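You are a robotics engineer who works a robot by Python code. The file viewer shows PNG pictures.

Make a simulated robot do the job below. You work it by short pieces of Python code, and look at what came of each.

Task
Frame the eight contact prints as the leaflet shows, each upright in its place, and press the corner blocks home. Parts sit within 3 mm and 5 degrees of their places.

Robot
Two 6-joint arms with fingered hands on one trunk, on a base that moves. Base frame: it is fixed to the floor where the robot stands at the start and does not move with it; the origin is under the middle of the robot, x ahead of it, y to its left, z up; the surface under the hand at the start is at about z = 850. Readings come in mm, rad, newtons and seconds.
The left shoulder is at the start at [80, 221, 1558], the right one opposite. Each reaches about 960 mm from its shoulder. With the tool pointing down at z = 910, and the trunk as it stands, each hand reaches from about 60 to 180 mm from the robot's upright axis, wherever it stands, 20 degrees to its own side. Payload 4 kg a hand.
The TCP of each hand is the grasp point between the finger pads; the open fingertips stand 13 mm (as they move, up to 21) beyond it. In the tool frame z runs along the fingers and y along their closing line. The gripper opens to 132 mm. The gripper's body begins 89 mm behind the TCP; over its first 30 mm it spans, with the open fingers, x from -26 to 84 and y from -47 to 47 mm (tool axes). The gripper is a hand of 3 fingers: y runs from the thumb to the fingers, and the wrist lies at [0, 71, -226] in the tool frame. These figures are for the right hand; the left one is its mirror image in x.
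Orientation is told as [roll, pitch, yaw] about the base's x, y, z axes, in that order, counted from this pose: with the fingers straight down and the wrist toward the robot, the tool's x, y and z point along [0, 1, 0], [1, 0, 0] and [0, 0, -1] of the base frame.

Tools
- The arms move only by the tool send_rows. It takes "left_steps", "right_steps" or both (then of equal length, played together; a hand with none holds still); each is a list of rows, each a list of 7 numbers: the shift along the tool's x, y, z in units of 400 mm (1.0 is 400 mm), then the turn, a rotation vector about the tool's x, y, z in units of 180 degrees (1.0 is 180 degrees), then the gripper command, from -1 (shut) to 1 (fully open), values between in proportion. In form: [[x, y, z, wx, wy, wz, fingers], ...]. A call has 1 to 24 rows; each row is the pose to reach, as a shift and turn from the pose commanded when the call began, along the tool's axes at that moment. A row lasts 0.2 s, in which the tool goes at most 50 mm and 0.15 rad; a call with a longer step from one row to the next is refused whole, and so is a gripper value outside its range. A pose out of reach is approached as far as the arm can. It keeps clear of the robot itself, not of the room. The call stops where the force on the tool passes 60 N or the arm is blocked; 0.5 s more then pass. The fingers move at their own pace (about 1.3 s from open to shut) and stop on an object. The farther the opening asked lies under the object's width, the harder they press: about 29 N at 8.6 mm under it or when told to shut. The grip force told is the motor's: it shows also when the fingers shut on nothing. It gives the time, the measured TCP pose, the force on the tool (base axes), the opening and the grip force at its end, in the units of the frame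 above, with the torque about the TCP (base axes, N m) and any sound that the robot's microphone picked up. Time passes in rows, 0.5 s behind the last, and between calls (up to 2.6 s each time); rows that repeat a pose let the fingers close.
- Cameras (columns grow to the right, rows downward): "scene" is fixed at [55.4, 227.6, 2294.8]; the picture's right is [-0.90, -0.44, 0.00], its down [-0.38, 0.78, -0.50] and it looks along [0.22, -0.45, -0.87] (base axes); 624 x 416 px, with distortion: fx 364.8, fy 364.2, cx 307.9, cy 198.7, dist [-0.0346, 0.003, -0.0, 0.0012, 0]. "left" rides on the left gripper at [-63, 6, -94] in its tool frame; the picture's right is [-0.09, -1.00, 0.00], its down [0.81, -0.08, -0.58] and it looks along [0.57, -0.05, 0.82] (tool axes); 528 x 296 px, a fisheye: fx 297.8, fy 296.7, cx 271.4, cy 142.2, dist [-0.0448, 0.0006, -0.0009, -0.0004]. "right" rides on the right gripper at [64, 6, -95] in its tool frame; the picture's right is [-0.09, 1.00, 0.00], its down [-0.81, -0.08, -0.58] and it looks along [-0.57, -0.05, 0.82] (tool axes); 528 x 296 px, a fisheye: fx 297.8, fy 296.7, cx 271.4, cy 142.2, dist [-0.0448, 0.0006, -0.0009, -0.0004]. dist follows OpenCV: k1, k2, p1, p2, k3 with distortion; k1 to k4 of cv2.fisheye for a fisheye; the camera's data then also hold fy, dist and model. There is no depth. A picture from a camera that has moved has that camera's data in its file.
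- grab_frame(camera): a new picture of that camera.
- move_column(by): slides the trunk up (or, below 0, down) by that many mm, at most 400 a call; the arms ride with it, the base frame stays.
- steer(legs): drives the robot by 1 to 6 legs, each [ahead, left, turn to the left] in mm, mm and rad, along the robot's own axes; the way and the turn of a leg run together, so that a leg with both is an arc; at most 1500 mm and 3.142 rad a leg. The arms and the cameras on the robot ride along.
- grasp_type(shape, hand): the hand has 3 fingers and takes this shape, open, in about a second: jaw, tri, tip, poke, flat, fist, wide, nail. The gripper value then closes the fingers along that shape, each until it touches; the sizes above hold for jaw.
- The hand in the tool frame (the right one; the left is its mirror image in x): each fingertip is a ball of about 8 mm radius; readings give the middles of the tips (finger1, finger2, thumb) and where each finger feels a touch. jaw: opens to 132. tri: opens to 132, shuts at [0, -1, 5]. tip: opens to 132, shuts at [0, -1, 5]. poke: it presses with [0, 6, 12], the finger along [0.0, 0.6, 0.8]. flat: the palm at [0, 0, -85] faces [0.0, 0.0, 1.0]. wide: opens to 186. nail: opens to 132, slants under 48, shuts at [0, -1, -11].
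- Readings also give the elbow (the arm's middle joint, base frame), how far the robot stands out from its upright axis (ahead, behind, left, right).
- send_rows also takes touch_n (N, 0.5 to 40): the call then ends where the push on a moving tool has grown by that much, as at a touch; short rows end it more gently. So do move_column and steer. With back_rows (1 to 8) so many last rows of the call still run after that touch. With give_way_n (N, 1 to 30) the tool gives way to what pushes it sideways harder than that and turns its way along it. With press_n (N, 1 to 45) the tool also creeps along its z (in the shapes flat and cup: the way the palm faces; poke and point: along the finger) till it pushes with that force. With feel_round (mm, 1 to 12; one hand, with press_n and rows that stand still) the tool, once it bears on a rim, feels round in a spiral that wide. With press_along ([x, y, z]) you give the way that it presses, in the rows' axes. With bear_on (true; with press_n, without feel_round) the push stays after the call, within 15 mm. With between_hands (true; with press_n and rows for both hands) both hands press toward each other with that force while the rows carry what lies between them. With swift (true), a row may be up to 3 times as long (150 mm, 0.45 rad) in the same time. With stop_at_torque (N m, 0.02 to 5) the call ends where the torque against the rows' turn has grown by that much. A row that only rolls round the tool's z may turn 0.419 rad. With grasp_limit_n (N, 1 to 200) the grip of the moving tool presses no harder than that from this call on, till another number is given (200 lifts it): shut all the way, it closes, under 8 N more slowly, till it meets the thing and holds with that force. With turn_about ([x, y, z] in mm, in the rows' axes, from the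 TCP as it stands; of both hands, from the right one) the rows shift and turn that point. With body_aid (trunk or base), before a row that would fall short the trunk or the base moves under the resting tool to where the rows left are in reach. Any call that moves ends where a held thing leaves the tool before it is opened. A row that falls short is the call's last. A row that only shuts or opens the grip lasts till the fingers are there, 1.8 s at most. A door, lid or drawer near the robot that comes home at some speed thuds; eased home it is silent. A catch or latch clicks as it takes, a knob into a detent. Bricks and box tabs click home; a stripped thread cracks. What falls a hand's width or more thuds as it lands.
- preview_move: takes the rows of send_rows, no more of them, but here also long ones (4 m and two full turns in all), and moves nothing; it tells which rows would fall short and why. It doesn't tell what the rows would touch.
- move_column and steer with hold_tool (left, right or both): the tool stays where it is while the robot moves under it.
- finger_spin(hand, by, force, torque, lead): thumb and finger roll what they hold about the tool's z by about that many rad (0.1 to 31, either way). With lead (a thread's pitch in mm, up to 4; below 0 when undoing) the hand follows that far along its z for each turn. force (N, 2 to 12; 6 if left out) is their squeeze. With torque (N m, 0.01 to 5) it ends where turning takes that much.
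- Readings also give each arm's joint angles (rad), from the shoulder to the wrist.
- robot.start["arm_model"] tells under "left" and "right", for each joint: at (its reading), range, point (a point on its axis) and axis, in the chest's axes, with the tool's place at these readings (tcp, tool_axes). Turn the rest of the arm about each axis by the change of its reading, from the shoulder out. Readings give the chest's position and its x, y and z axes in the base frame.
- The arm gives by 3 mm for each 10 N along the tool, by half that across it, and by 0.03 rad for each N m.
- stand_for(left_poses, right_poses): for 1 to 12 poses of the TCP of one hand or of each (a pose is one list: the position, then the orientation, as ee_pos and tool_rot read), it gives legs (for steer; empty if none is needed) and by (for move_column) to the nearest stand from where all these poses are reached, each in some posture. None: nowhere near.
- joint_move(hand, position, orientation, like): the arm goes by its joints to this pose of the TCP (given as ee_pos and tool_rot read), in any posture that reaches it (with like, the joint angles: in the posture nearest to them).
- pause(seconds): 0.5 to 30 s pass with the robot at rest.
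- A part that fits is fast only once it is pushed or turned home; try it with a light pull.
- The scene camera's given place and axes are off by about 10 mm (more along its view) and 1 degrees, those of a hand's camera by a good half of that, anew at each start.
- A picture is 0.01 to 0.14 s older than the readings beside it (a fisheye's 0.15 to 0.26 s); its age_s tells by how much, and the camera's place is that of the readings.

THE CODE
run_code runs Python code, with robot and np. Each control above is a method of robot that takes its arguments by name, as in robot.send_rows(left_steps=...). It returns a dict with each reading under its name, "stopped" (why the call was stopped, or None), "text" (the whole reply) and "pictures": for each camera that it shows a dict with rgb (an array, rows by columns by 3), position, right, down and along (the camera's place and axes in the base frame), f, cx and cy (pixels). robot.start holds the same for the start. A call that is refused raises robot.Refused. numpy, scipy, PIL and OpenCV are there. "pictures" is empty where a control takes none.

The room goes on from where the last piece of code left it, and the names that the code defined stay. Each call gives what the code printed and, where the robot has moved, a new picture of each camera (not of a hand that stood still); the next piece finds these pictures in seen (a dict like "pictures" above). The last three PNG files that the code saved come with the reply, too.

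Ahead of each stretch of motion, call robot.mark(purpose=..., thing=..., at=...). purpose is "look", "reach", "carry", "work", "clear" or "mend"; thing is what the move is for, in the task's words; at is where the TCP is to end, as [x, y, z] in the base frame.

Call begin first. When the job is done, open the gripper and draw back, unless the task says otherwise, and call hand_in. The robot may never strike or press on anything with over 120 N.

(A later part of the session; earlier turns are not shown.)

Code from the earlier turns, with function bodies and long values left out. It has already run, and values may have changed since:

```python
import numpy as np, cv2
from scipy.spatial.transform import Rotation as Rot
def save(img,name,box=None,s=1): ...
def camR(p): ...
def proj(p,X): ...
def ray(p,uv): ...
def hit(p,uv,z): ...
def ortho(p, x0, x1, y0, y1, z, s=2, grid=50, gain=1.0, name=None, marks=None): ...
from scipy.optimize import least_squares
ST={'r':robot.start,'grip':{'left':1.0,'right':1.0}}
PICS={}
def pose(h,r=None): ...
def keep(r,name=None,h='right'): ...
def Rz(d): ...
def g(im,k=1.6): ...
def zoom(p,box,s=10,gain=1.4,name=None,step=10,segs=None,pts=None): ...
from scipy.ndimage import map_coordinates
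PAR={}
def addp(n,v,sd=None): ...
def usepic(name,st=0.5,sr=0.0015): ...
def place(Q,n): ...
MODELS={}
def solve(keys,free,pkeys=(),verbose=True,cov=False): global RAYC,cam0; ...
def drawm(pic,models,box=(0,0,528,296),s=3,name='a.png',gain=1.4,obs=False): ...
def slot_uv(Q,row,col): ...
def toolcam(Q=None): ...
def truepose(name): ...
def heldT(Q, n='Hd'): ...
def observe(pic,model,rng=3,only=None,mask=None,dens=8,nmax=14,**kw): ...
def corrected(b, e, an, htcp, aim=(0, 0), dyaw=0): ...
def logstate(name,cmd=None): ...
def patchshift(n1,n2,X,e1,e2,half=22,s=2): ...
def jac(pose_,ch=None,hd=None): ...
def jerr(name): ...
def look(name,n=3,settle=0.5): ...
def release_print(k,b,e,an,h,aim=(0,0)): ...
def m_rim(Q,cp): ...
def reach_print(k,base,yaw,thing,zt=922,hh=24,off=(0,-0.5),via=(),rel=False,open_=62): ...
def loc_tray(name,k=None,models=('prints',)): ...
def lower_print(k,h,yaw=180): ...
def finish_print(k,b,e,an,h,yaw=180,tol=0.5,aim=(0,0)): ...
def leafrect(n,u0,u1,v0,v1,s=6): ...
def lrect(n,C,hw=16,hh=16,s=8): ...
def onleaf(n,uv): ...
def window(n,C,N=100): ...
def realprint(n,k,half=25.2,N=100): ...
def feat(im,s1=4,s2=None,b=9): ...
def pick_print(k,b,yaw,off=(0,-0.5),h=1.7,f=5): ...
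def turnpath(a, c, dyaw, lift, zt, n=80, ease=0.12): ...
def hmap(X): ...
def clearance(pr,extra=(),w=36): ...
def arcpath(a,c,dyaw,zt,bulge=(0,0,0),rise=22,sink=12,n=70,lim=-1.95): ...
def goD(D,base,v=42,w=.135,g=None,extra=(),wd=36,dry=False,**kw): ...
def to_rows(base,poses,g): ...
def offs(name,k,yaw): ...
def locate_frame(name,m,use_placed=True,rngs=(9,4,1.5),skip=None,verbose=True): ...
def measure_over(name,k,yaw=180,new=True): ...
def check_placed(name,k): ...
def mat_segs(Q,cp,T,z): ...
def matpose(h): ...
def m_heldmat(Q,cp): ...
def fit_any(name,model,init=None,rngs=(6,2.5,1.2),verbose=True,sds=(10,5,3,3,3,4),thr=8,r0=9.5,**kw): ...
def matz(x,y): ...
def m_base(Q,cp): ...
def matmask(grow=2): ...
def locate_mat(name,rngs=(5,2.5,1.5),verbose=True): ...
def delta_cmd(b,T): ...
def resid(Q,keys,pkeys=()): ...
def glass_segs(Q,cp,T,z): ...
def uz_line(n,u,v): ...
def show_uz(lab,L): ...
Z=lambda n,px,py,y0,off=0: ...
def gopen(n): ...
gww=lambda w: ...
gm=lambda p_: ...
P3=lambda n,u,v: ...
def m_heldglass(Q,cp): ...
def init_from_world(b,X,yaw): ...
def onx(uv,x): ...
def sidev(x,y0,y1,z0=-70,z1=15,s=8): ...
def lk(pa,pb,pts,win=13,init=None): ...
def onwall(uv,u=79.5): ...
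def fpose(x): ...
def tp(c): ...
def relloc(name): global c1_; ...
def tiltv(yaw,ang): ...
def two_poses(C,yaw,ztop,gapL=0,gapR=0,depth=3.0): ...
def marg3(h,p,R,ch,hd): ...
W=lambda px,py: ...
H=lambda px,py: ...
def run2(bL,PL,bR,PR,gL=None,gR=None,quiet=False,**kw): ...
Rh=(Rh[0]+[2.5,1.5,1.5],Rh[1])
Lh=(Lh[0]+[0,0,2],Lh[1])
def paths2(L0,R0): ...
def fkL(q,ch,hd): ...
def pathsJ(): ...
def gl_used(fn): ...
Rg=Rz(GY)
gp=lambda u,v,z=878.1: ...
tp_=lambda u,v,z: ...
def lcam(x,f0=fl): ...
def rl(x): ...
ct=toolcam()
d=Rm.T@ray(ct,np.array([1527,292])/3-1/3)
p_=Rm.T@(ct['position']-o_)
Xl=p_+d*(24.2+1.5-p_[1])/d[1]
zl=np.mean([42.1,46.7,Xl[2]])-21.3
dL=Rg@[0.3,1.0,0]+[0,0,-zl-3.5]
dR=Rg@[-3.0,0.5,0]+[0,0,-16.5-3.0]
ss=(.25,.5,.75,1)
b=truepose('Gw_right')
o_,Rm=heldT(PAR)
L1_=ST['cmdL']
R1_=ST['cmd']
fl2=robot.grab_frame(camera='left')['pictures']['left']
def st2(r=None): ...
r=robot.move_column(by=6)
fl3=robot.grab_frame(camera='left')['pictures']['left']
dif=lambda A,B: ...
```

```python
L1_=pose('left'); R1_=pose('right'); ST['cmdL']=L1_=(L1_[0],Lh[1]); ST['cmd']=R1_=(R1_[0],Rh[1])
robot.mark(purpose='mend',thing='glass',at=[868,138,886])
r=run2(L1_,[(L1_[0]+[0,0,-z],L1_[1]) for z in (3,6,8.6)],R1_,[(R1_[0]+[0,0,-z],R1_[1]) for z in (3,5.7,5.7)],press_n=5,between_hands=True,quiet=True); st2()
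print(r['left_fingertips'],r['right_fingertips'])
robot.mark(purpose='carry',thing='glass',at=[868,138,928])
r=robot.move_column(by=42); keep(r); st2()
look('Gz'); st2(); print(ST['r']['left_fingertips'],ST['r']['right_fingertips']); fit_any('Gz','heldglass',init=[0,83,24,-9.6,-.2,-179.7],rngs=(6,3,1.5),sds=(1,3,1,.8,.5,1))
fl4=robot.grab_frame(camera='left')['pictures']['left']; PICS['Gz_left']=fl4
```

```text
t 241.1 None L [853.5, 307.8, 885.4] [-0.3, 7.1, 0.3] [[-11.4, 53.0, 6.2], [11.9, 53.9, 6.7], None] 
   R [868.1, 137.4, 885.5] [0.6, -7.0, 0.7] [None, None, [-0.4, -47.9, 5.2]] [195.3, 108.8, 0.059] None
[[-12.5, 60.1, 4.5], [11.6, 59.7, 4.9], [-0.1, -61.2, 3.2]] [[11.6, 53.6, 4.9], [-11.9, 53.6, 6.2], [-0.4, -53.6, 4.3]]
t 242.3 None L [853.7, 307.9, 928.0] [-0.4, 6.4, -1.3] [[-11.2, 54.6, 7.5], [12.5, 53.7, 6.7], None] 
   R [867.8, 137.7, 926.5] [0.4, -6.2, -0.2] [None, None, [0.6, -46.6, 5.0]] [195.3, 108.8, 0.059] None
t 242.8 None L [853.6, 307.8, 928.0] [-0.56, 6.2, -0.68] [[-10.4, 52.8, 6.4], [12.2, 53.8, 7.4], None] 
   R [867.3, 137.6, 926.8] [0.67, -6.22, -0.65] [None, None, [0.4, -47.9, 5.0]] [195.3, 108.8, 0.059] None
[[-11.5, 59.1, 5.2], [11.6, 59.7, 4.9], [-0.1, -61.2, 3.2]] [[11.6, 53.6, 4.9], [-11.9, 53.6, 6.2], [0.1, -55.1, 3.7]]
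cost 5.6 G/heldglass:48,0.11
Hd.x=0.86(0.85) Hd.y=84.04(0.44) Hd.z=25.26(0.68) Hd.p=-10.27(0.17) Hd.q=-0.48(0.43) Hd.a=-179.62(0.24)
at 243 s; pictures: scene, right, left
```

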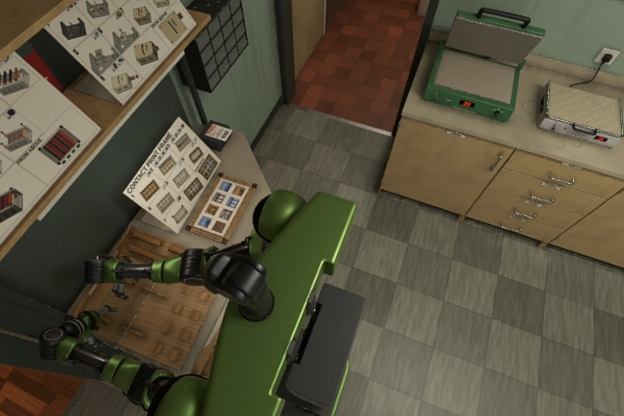

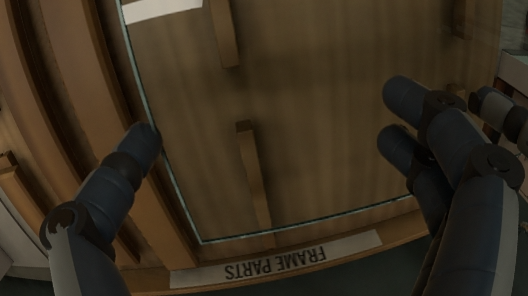

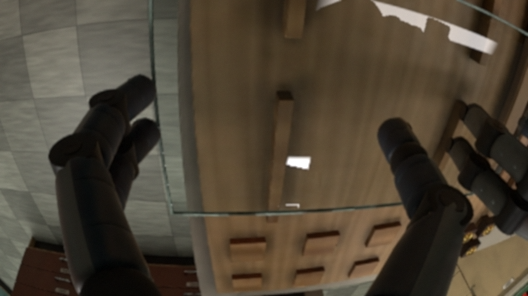

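```python
robot.mark(purpose='carry',thing='glass',at=[773,-421,927])
r=robot.steer(legs=[[-112,-170,0]]); keep(r); st2()
tl_=r.get('left_touch'); ok=tl_ is not None and tl_[0] is not None and tl_[1] is not None and (tl_[0][2]+tl_[1][2])/2<8.0 and not r['stopped']
print(ok,r['text'][:300])
```

```text
t 245.3 None L [754.0, 129.7, 926.5] [-0.5, 5.2, 0.1] [[-10.8, 54.1, 7.9], [12.0, 53.8, 6.9], None] 
   R [767.7, -41.0, 928.0] [1.2, -6.2, -0.1] [None, None, [0.3, -47.3, 5.1]] [89.3, -70.4, 0.059] None
True time: 245.3
left_ee_pos: [754.0, 129.7, 926.5]
left_tool_rot: [0.001, 0.146, 1.65]
left_contact_force: [-0.5, 5.2, 0.1]
left_wrist_torque: [0.09, 0.03, -0.02]
left_gripper_width: 103.4
left_grip_force: 0.1
left_shape: jaw
left_fingertips: [[-11.7, 60.2, 5.6], [11.6, 59.7, 4.9], [-0.1, -61.2, 3.2]]
l
at 245 s; pictures: scene, right, left
```

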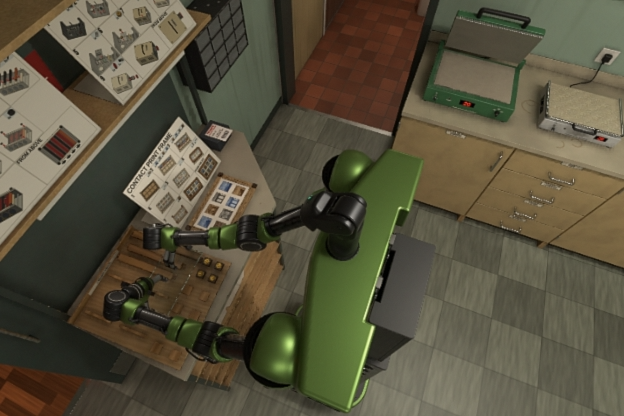

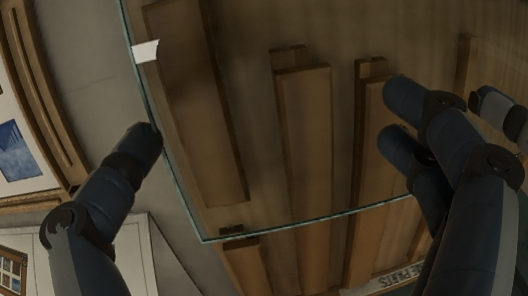

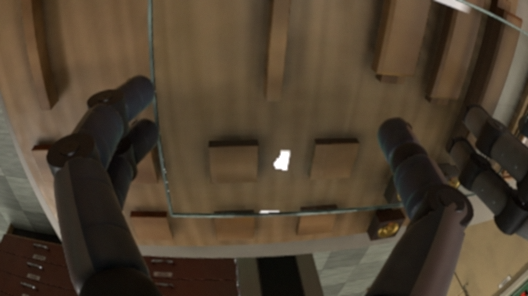

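```python
look('Ga',settle=0); fl5=robot.grab_frame(camera='left')['pictures']['left']; PICS['Ga_left']=fl5
def edgepos(p,seg,rng=5):
    L=p['rgb'].astype(float)@np.array([-1.,.5,.6]); a_,b_=np.array(seg[0],float),np.array(seg[1],float); d=(b_-a_)/np.linalg.norm(b_-a_); n=np.array([-d[1],d[0]])
    o=np.arange(-rng,rng+.01,.1); prof=np.mean([map_coordinates(L,[(a_+(b_-a_)*s)[1]+o*n[1],(a_+(b_-a_)*s)[0]+o*n[0]],order=3) for s in np.linspace(0,1,30)],0)
    w=np.clip(prof-np.percentile(prof,60),0,None); return round(float((o*w).sum()/w.sum()),2)
for nm in ('Gx','Gy','Gz','Ga'):
    p=PICS[nm+'_left']; print(nm,edgepos(p,((150,5),(154,65))),edgepos(p,((161,160),(171,205))),edgepos(p,((180,214),(205,214))),edgepos(p,((330,211),(380,207))))
a1=zoom(PICS['Gz_left'],(110,50,200,230),s=6,gain=2.2); a2=zoom(PICS['Ga_left'],(110,50,200,230),s=6,gain=2.2); save(np.hstack([a1,a2]),'a.png')
```

```text
Gx 3.91 2.34 0.11 -2.57
Gy 3.05 0.62 -1.15 -3.3
Gz 0.71 0.18 0.06 -1.33
Ga 1.84 0.77 1.06 0.12
at 245 s; pictures: a.png
```

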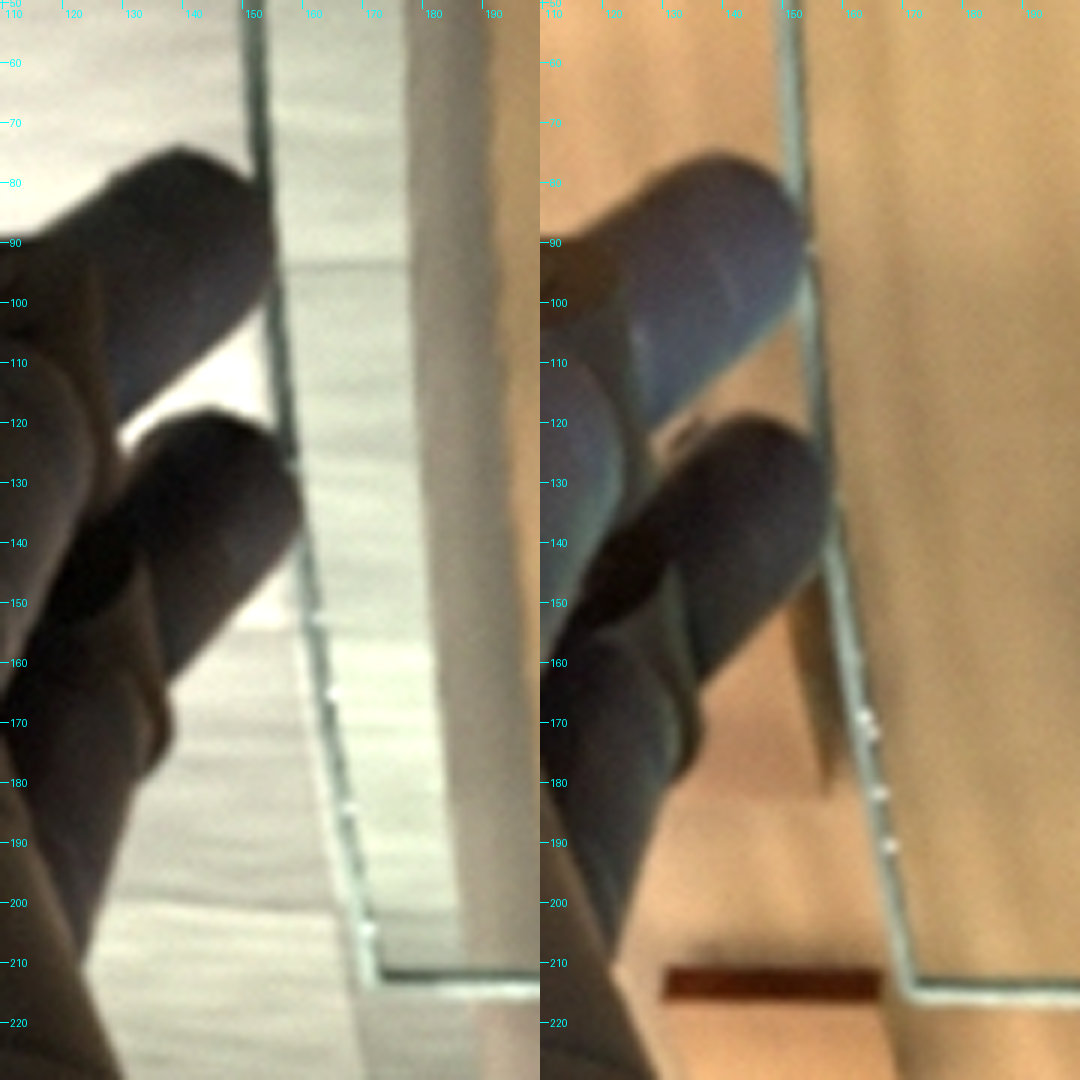

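```python
r=robot.steer(legs=[[-17,-374,0]]); keep(r); st2()
look('Gf'); st2(); PICS['Gf_left']=robot.grab_frame(camera='left')['pictures']['left']
drawm('Gf_right',['rim','post','base'],name='a.png',gain=1.2); save(g(PICS['Gf_left']['rgb'],1.2),'b.png',s=3)
```

```text
t 257.6 None L [759.0, -251.7, 928.2] [0.0, 0.5, -0.1] None 
   R [771.0, -417.8, 927.6] [-0.1, 0.4, 0.0] None [96.4, -437.8, 0.048] None
t 258.1 None L [759.5, -253.3, 927.6] [0.14, 0.06, -0.22] None 
   R [770.8, -419.1, 928.3] [0.41, 0.44, 0.2] None [96.4, -437.6, 0.048] None
at 258 s; pictures: scene, right, left, a.png, b.png
```

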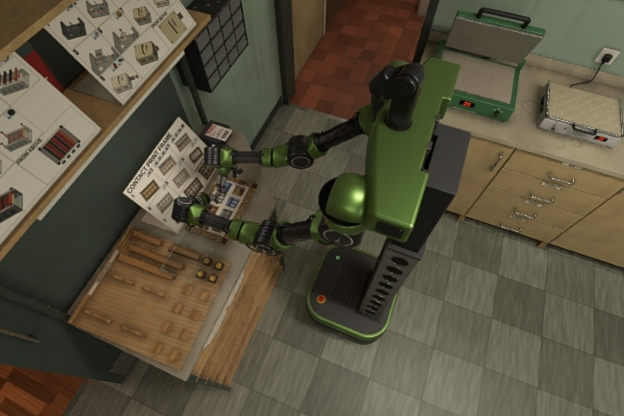

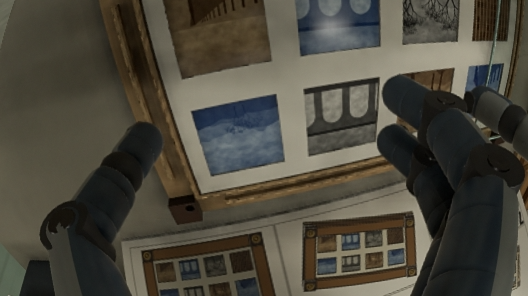

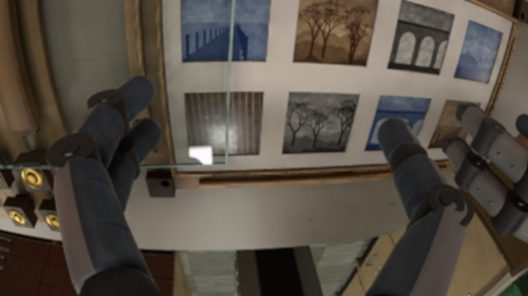

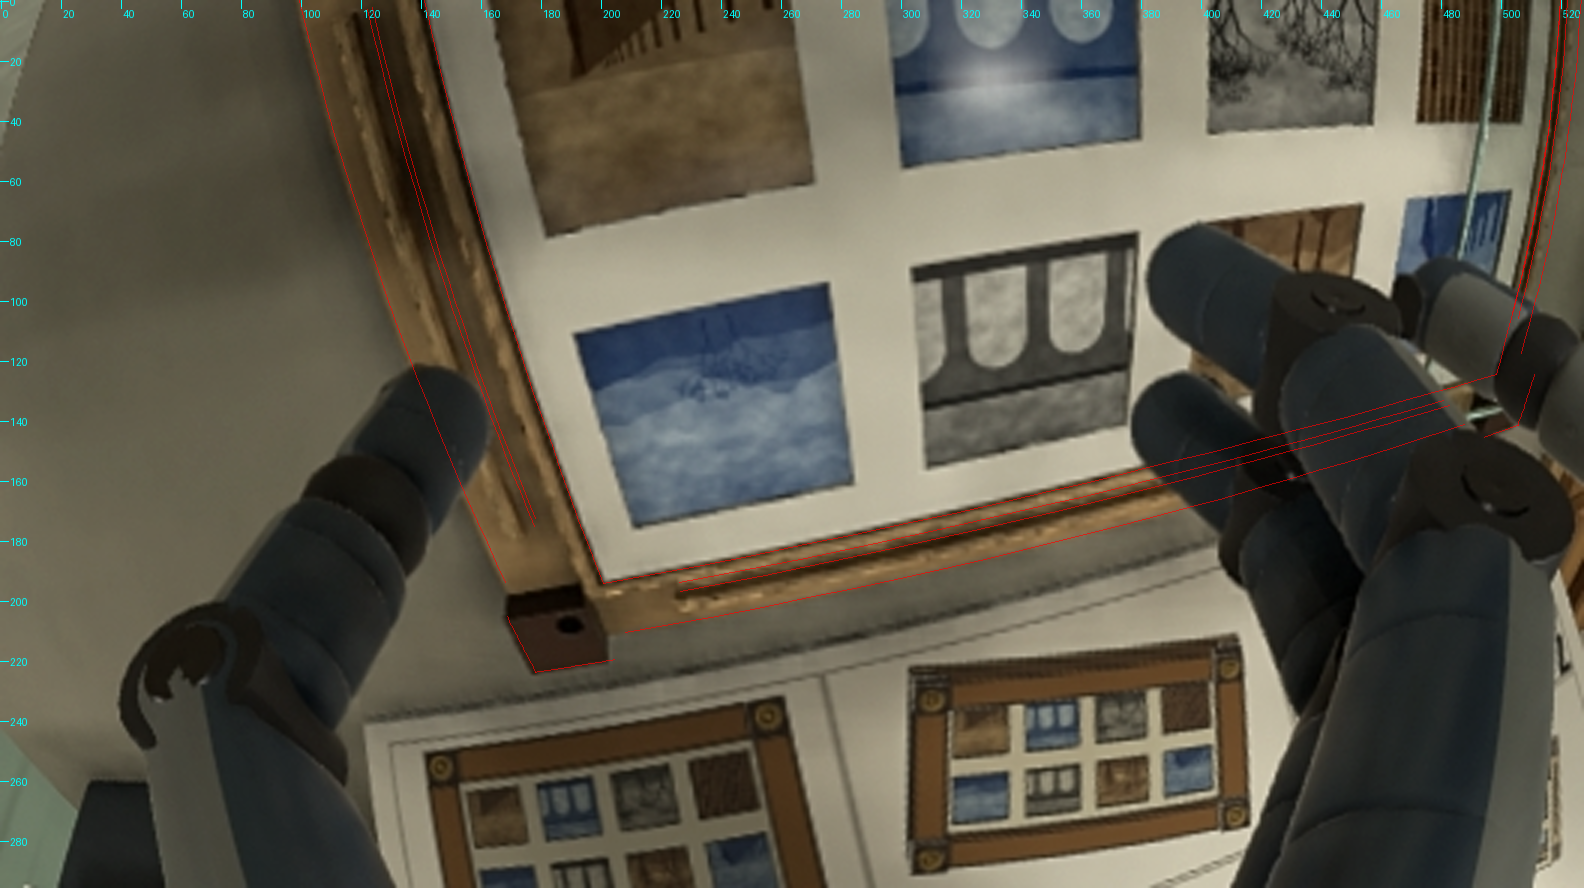

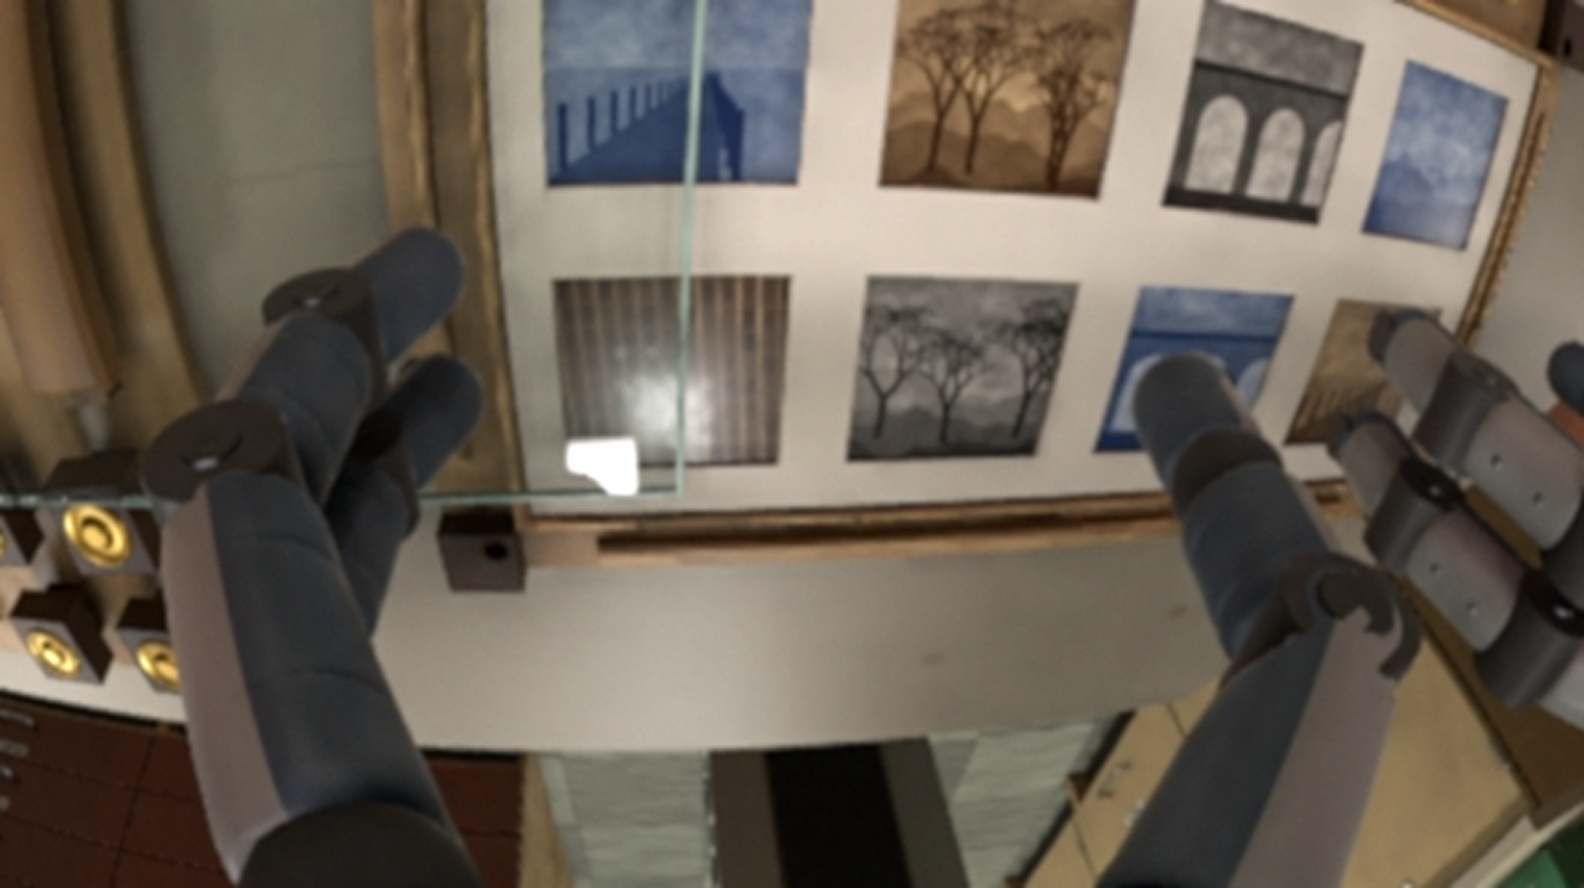

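```python
print(r['text'][:200]); print([ (k,v) for k,v in r.items() if 'sound' in k or 'heard' in k or k=='stopped']); print(r['text'][-700:])
def scene(name,n=8):
    fr=[robot.grab_frame(camera='scene')['pictures']['scene'] for i in range(n)]; sc=dict(fr[0]); sc['rgb']=np.mean([f_['rgb'] for f_ in fr],0).astype(np.uint8); PICS[name+'_scene']=sc; return sc
sc=scene('Gf')
a1=ortho(sc,520,1060,-330,200,878,s=2,grid=50,gain=1.5,name='a.png')
a2=ortho(PICS['drive1_scene'],520,1060,-330,200,878,s=2,grid=50,gain=1.5,name='b.png')
```

```text
time: 257.6
left_ee_pos: [759.0, -251.7, 928.2]
left_tool_rot: [0.002, 0.151, 1.635]
left_contact_force: [0.0, 0.5, -0.1]
left_wrist_torque: [-0.02, -0.01, -0.04]
left_gripper_width: 104.9
left_grip_f
[('stopped', None)]
eft_elbow: [403.6, -186.9, 1144.4]
right_ee_pos: [771.0, -417.8, 927.6]
right_tool_rot: [0.004, -0.169, 1.629]
right_contact_force: [-0.1, 0.4, 0.0]
right_wrist_torque: [-0.01, 0.02, 0.03]
right_gripper_width: 90.8
right_grip_force: 0.1
right_shape: jaw
right_fingertips: [[11.6, 53.6, 4.9], [-11.9, 53.6, 6.2], [0.0, -54.3, 3.7]]
right_joint angles: [-0.386, 0.799, 0.0, 0.791, -0.499, -1.772, -1.253]
right_elbow: [454.9, -533.6, 1194.5]
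trunk travel left (down, up): [-684.0, 156.0]
robot x, y, heading: [96.4, -437.8, 0.048]
stands out: [760.0, 290.0, 315.0, 312.0]
chest position: [101.1, -436.1, 1431.4]
chest axes: [[0.9989, 0.0471, -0.0037], [-0.0471, 0.9989, -0.0017], [0.0036, 0.0019, 1.0]]
at 258 s; pictures: a.png, b.png
```

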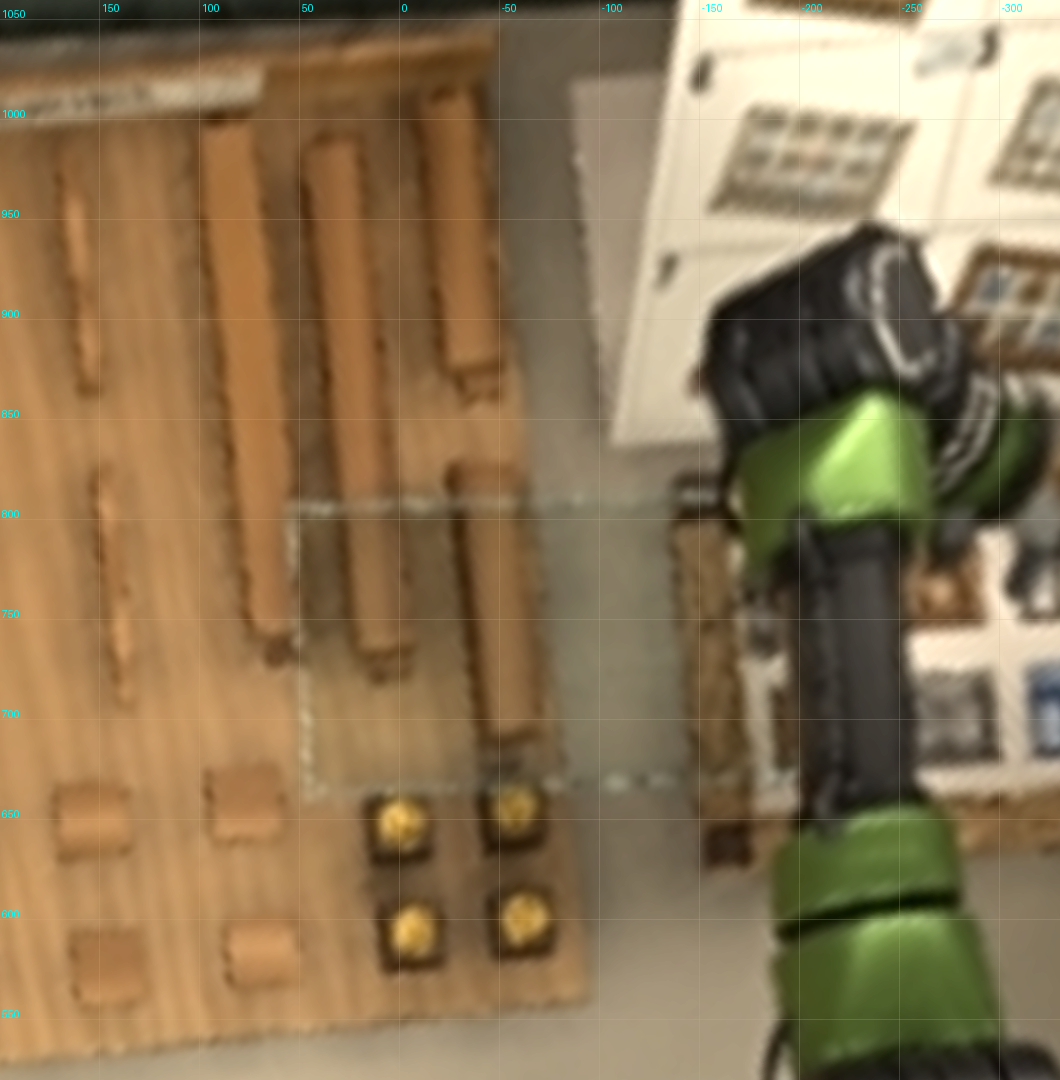

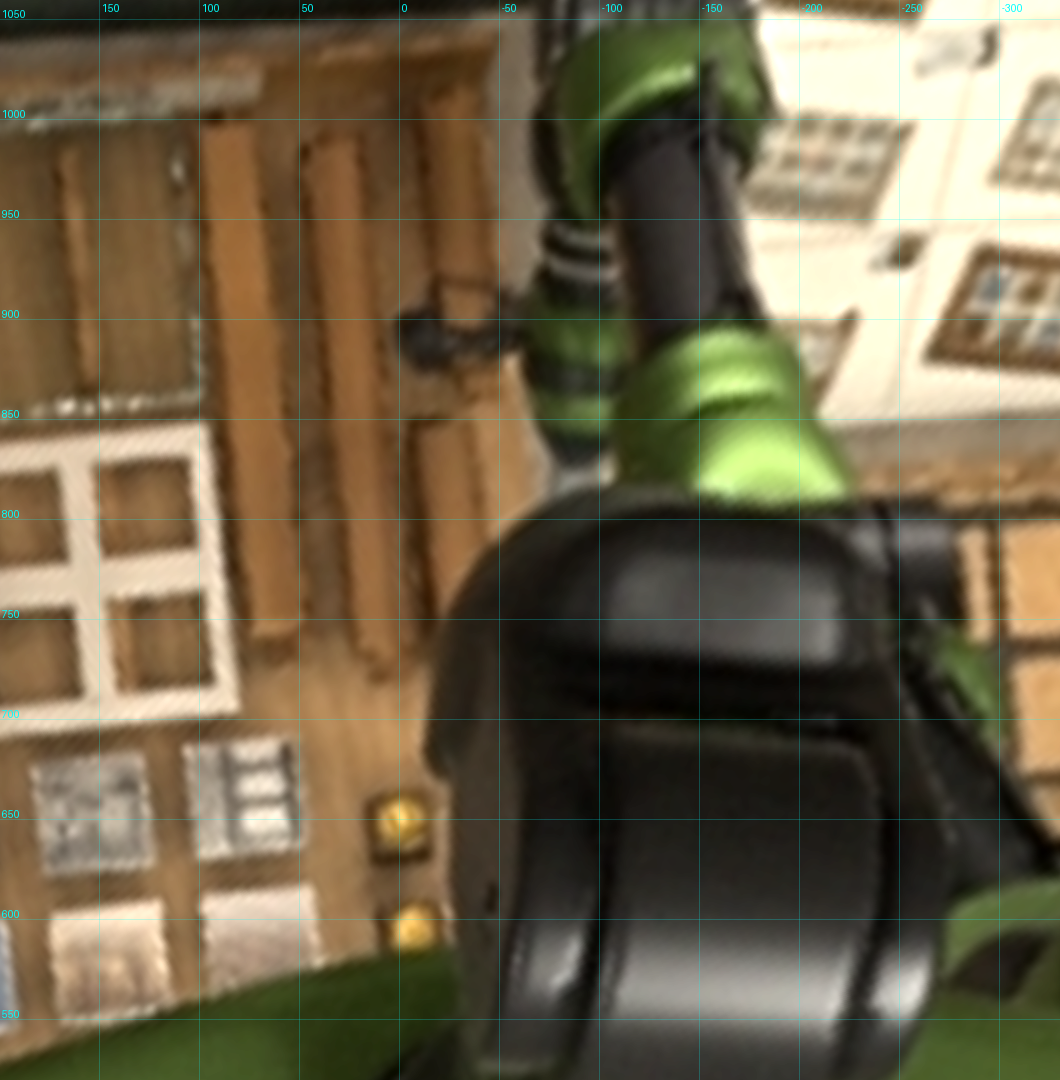

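```python
TF=place(PAR,'F'); RF=Rz(PAR['F.a']); F0=np.array([PAR['F.x'],PAR['F.y'],PAR['F.z']])
fl=PICS['Gf_left']; w_=PAR['M.w']
def wc(r_,c_,su,sv):
    u,v=slot_uv(PAR,r_,c_); return F0+RF@[u+su*w_,v+sv*w_,6.3]
print([slot_uv(PAR,0,0),slot_uv(PAR,1,3)])
LP=[(wc(0,0,-1,1),(548,186)),(wc(0,0,-1,-1),(798,185)),(wc(0,1,-1,1),(879,186)),(wc(0,1,-1,-1),(1099,200)),(wc(1,0,1,1),(554,280)),(wc(1,0,1,-1),(792,275)),(wc(1,0,-1,-1),(779,463)),(wc(1,1,1,1),(868,275)),(wc(1,1,1,-1),(1078,282)),(wc(1,1,-1,1),(847,461)),(wc(1,1,-1,-1),(1036,455)),(wc(0,2,-1,1),(1163,205)),(wc(0,2,-1,-1),(1317,224)),(wc(0,2,1,-1),(1362,44)),(wc(0,3,1,1),(1407,60)),(wc(0,3,1,-1),(1507,97)),(wc(0,3,-1,1),(1363,232)),(wc(0,3,-1,-1),(1466,250)),(wc(1,2,1,1),(1142,287)),(wc(1,2,1,-1),(1293,295)),(wc(1,2,-1,1),(1094,451)),(F0+RF@[-84.06,144.88,8.7],(495,551))]
s_=least_squares(lambda x:np.r_[np.concatenate([(proj(lcam(x,fl),X_)-(np.array(uv)/3-1/3))/.5 for X_,uv in LP]),x[:3]/20,x[3:6]/20,(x[6]-1)/.03,x[7:9]/3],np.r_[np.zeros(6),1,0,0]); print(s_.x.round(3),s_.cost)
cl=lcam(s_.x,fl); pl,Rl=pose('left'); print('left camera in its tool frame',(Rl.T@(cl['position']-pl)).round(1))
for uv,z in (((681,492),873.5),((703,3),873.5),((430,499),876),((100,497),880),((3,497),882)): print(uv,(RF.T@(hit(cl,np.array(uv)/3-1/3,z)-F0)).round(1))
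pr_,Rr_=pose('right'); print('right thumb',(RF.T@(pr_+Rr_@[0,-54.3,3.7]-F0)).round(1))
b=locate=None
```

```text
[(np.float64(34.7817598292339), np.float64(98.5554692173132)), (np.float64(-34.7817598292339), np.float64(-98.5554692173132))]
[ 4.62  1.96 16.51  4.93  1.9  -3.78  1.   -0.19 -0.91] 22.637116863174036
left camera in its tool frame [ -67.5    4.  -111.1]
(681, 492) [-65.8  97.2   8.5]
(703, 3) [46.8 94.   8.5]
(430, 499) [-64.5 158.4  11. ]
(100, 497) [-61.  259.6  15. ]
(3, 497) [-60.2 302.3  17. ]
right thumb [  -0.5 -139.5   50.5]
at 258 s; pictures: none, as the robot has not moved
```

```python
robot.mark(purpose='mend',thing='glass',at=[759,-165,928])
r=robot.steer(legs=[[0,252,0]]); keep(r); st2()
look('Ja'); PICS['Ja_left']=robot.grab_frame(camera='left')['pictures']['left']
pr_,Rr_=pose('right'); print('right thumb',(RF.T@(pr_+Rr_@[0,-54.3,3.7]-F0)).round(1))
drawm('Ja_right',['rim','post','base'],name='a.png',gain=1.2); save(g(PICS['Ja_left']['rgb'],1.3),'b.png',s=3)
```

```text
t 260.5 None L [748.3, 2.1, 928.7] [-0.5, 0.5, -0.2] None 
   R [758.1, -163.1, 928.1] [0.1, -0.1, 0.2] None [84.1, -182.1, 0.039] None
right thumb [  7.7 114.1  50.2]
at 261 s; pictures: scene, right, left, a.png, b.png
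```

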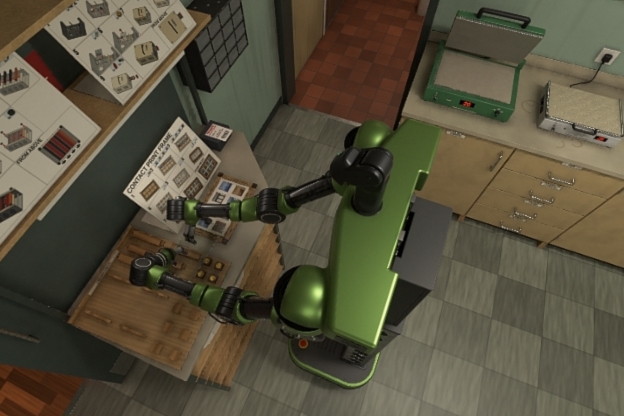

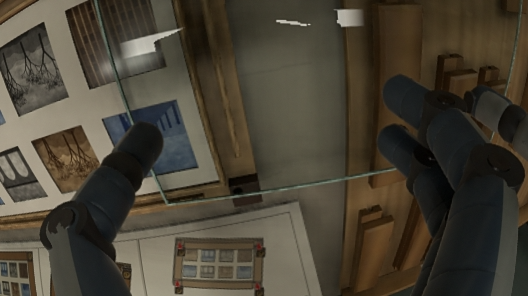

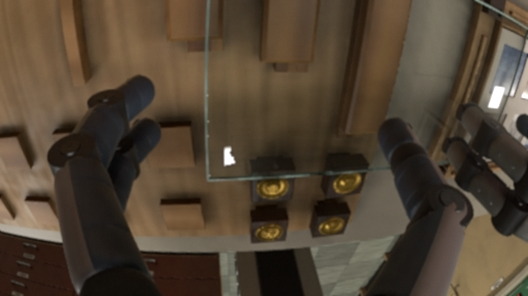

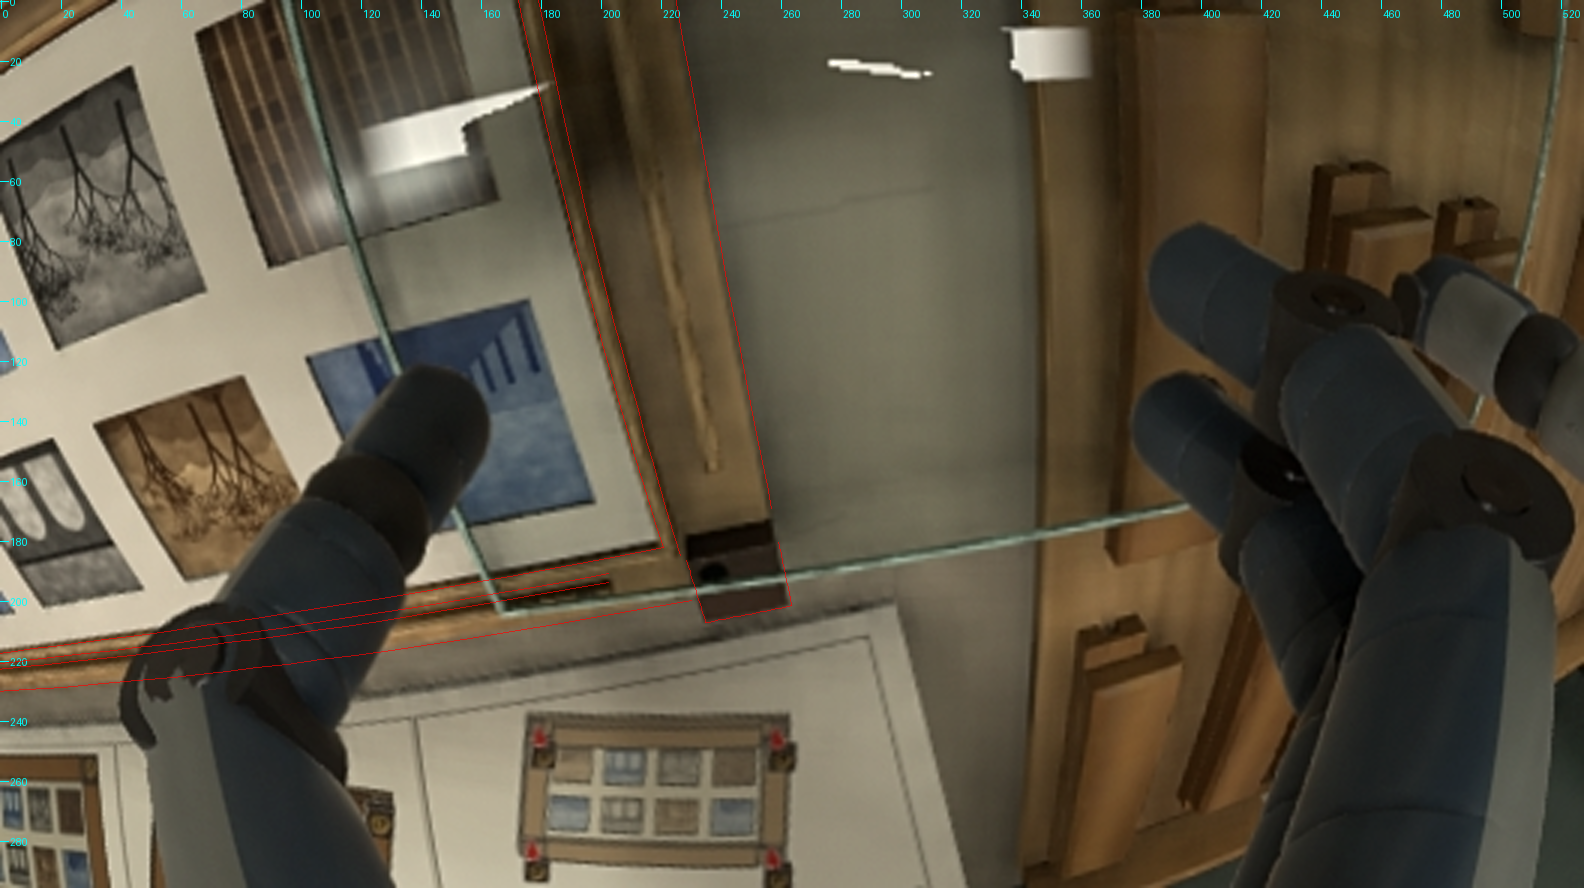

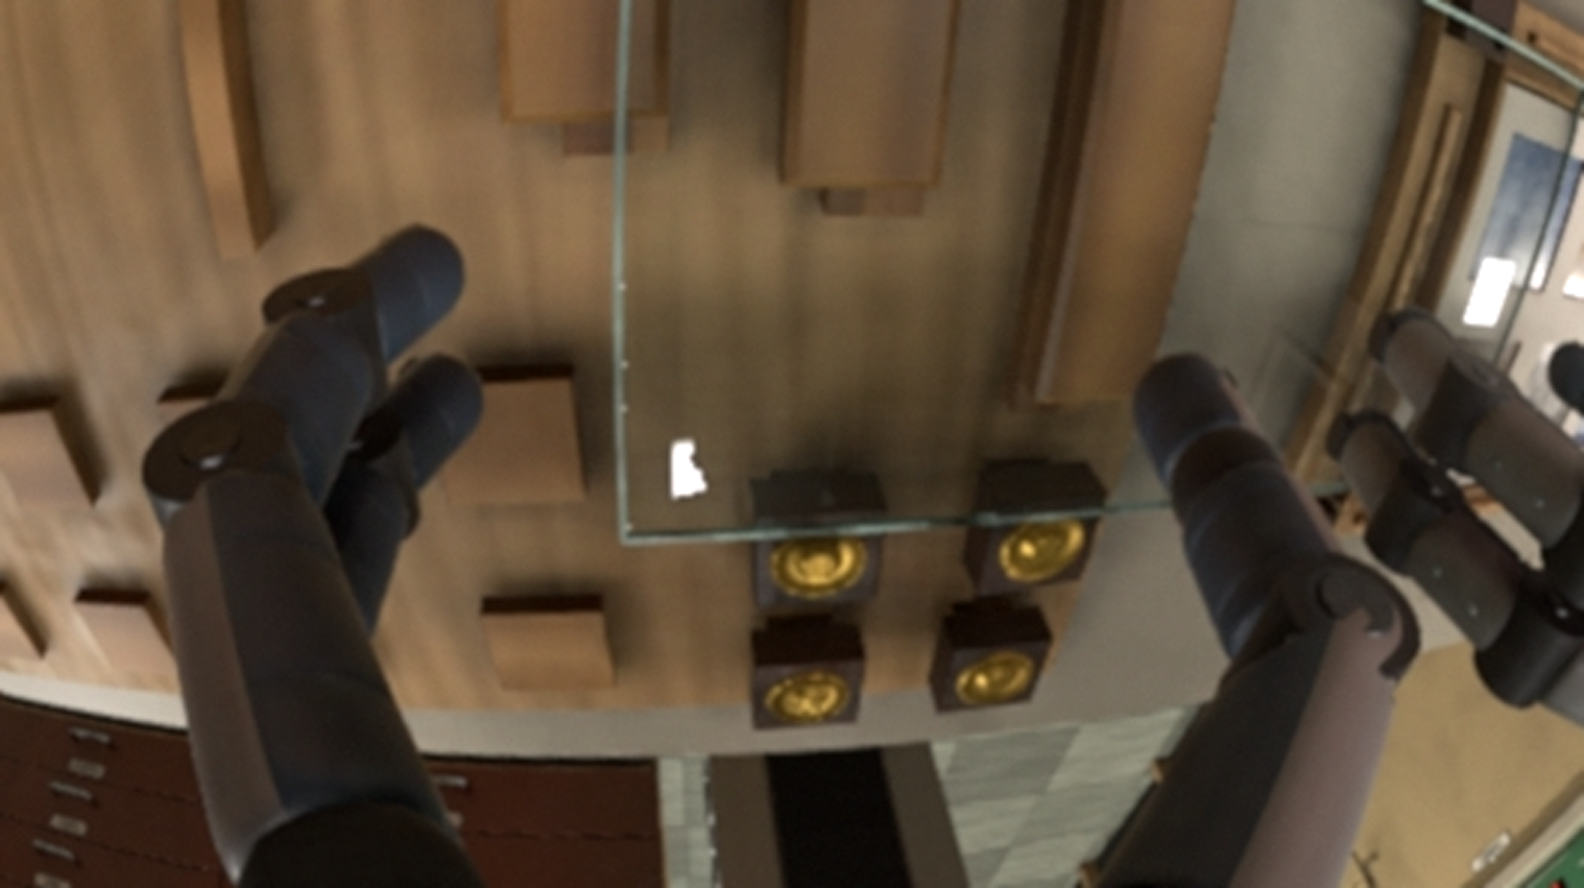

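```python
LM_T=Rl_ct=None
c_=lcam(s_.x,PICS['Gf_left']); f0=PICS['Gf_left']; Rn=camR(f0)
LCAL=(Rn.T@(c_['position']-np.array(f0['position'])),Rn.T@camR(c_),c_['cx'],c_['cy'])
def fixleft(name,sd=(1.0,0.004)):
    p=PICS[name]
    if not p.get('fixed'):
        Rn=camR(p); M=Rn@LCAL[1]; p=dict(p); p.update(position=np.array(p['position'])+Rn@LCAL[0],right=M[:,0],down=M[:,1],along=M[:,2],cx=LCAL[2],cy=LCAL[3],fixed=True); PICS[name]=p
    usepic(name,*sd)
fixleft('Ja_left'); fixleft('Gf_left')
for k,v,sd in (('u',0,.5),('v',0,.5),('a',.25,.3),('z',6.35,.2)): addp('MF.'+k,v,sd)
def m_matF(Q,cp):
    TF=place(Q,'F'); Rk=Rz(Q['MF.a']); T=lambda u,v,z:TF(*(Rk@np.array([u,v,z])+[Q['MF.u'],Q['MF.v'],0]))
    return {k:v for k,v in mat_segs(Q,cp,T,Q['F.z']+Q['MF.z']).items() if k[0]=='w'}
MODELS['matF']=m_matF
def poseW(Q,n):
    RF_=Rz(Q['F.a']); return np.array([Q['F.x'],Q['F.y'],Q['F.z']])+RF_@np.array([Q[n+'.u'],Q[n+'.v'],Q[n+'.z']]),RF_@Rot.from_euler('xyz',np.radians([Q[n+'.p'],Q[n+'.q'],Q[n+'.a']])).as_matrix()
def m_glassW(Q,cp):
    o_,Rm=poseW(Q,'GW'); return glass_segs(Q,cp,lambda u,v,z:o_+Rm@np.array([u,v,z]),0)
MODELS['glassW']=m_glassW
for k,v,sd in (('u',10.6,10),('v',228,10),('z',15,5),('p',3,3),('q',0,2),('a',-1.6,3)): addp('GW.'+k,v,sd)
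lm=np.zeros((296,528),np.uint8)
cv2.fillPoly(lm,[np.array(p_,np.int32) for p_ in ([(45,150),(88,92),(140,72),(158,85),(163,135),(140,175),(128,212),(160,296),(72,296)],[(376,125),(398,115),(415,125),(430,150),(440,140),(455,100),(528,110),(528,240),(468,230),(445,296),(362,296),(405,220)])],1); LMASK=lm>0
def rmask(name,extra=True):
    m=PICS[name+'_right']['mask'].copy()
    if extra: m[80:165,460:]=True
    return m
def loc_frame2(pic,m,rngs=(4,2,1.2),verbose=True,free=()):
    for rng in rngs:
        observe(pic,'matF',rng,mask=m,thr=8,dens=5,trim=.08); observe(pic,'post',rng,mask=m,thr=8,dens=3); observe(pic,'base',rng,mask=m,thr=6,dens=6,nmax=50,only=lambda s:s.startswith('b'))
        solve([(pic,'matF'),(pic,'post'),(pic,'base')],[pic+'.*']+list(free),verbose=verbose and rng==rngs[-1])
for p_,m in (('Gf_right',rmask('Gf')),('Gf_left',LMASK),('Ja_right',rmask('Ja'))): loc_frame2(p_,m)
solve([(p_,m_) for p_ in ('Gf_right','Gf_left','Ja_right') for m_ in ('matF','post','base')],['Gf_right.*','Gf_left.*','Ja_right.*','MF.*'])
for k in ('tx','ty','tz','rx','ry','rz'): addp('Ja_left.'+k,PAR['Gf_left.'+k],1.0 if k[0]=='t' else .003)
for rng in (7,3,1.5):
    for p_,m in (('Gf_left',LMASK),('Ja_right',rmask('Ja',False)),('Ja_left',LMASK)): observe(p_,'glassW',rng,mask=m,dens=4,nmax=60,thr=8,trim=.03)
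    solve([(p_,'glassW') for p_ in ('Gf_left','Ja_right','Ja_left')],['GW.*','Ja_left.*'],verbose=rng==1.5)
o_,Rm=poseW(PAR,'GW'); print([(RF.T@(o_+Rm@[u,v,0]-F0)).round(1) for u,v in ((73,-133),(-73,-133),(73,133),(-73,133))])
for bx,by in ((668.3,-21.1),(674.8,-75.8)): print('block far face top in glass frame',(Rm.T@(np.array([bx+15,by+1.5,886])-o_)).round(1))
drawm('Ja_right',['glassW'],name='a.png',gain=1.4); drawm('Ja_left',['glassW'],name='b.png',gain=1.4)
```

```text
cost 39.3 Gf/matF:60,0.15 Gf/post:12,1.05 Gf/base:42,0.29

cost 56.2 G/matF:103,0.30 G/post:12,0.52 G/base:56,0.45

cost 38.4 Ja/matF:59,0.29 Ja/post:15,0.29 Ja/base:32,0.51

cost 83.9 Gf/matF:60,0.16 Gf/post:12,0.84 Gf/base:42,0.20 G/matF:103,0.16 G/post:12,0.48 G/base:56,0.14 Ja/matF:59,0.11 Ja/post:15,0.34 Ja/base:32,0.31
MF.u=0.20(0.11) MF.v=0.54(0.09) MF.a=0.30(0.04) MF.z=7.29(0.10)
cost 62.6 G/glassW:36,0.40 Ja/glassW:79,0.29 J/glassW:84,0.18
GW.u=13.79(0.16) GW.v=228.67(0.05) GW.z=20.08(0.05) GW.p=3.00(0.03) GW.q=1.38(0.11) GW.a=-1.36(0.04)
[array([83.4, 94.2, 11.4]), array([-62.5,  97.6,  14.9]), array([ 90.1, 359.7,  25.3]), array([-55.8, 363.2,  28.8])]
block far face top in glass frame [-71.7  88.   -5.4]
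block far face top in glass frame [-68.2  33.1  -2.4]
at 261 s; pictures: a.png, b.png
```

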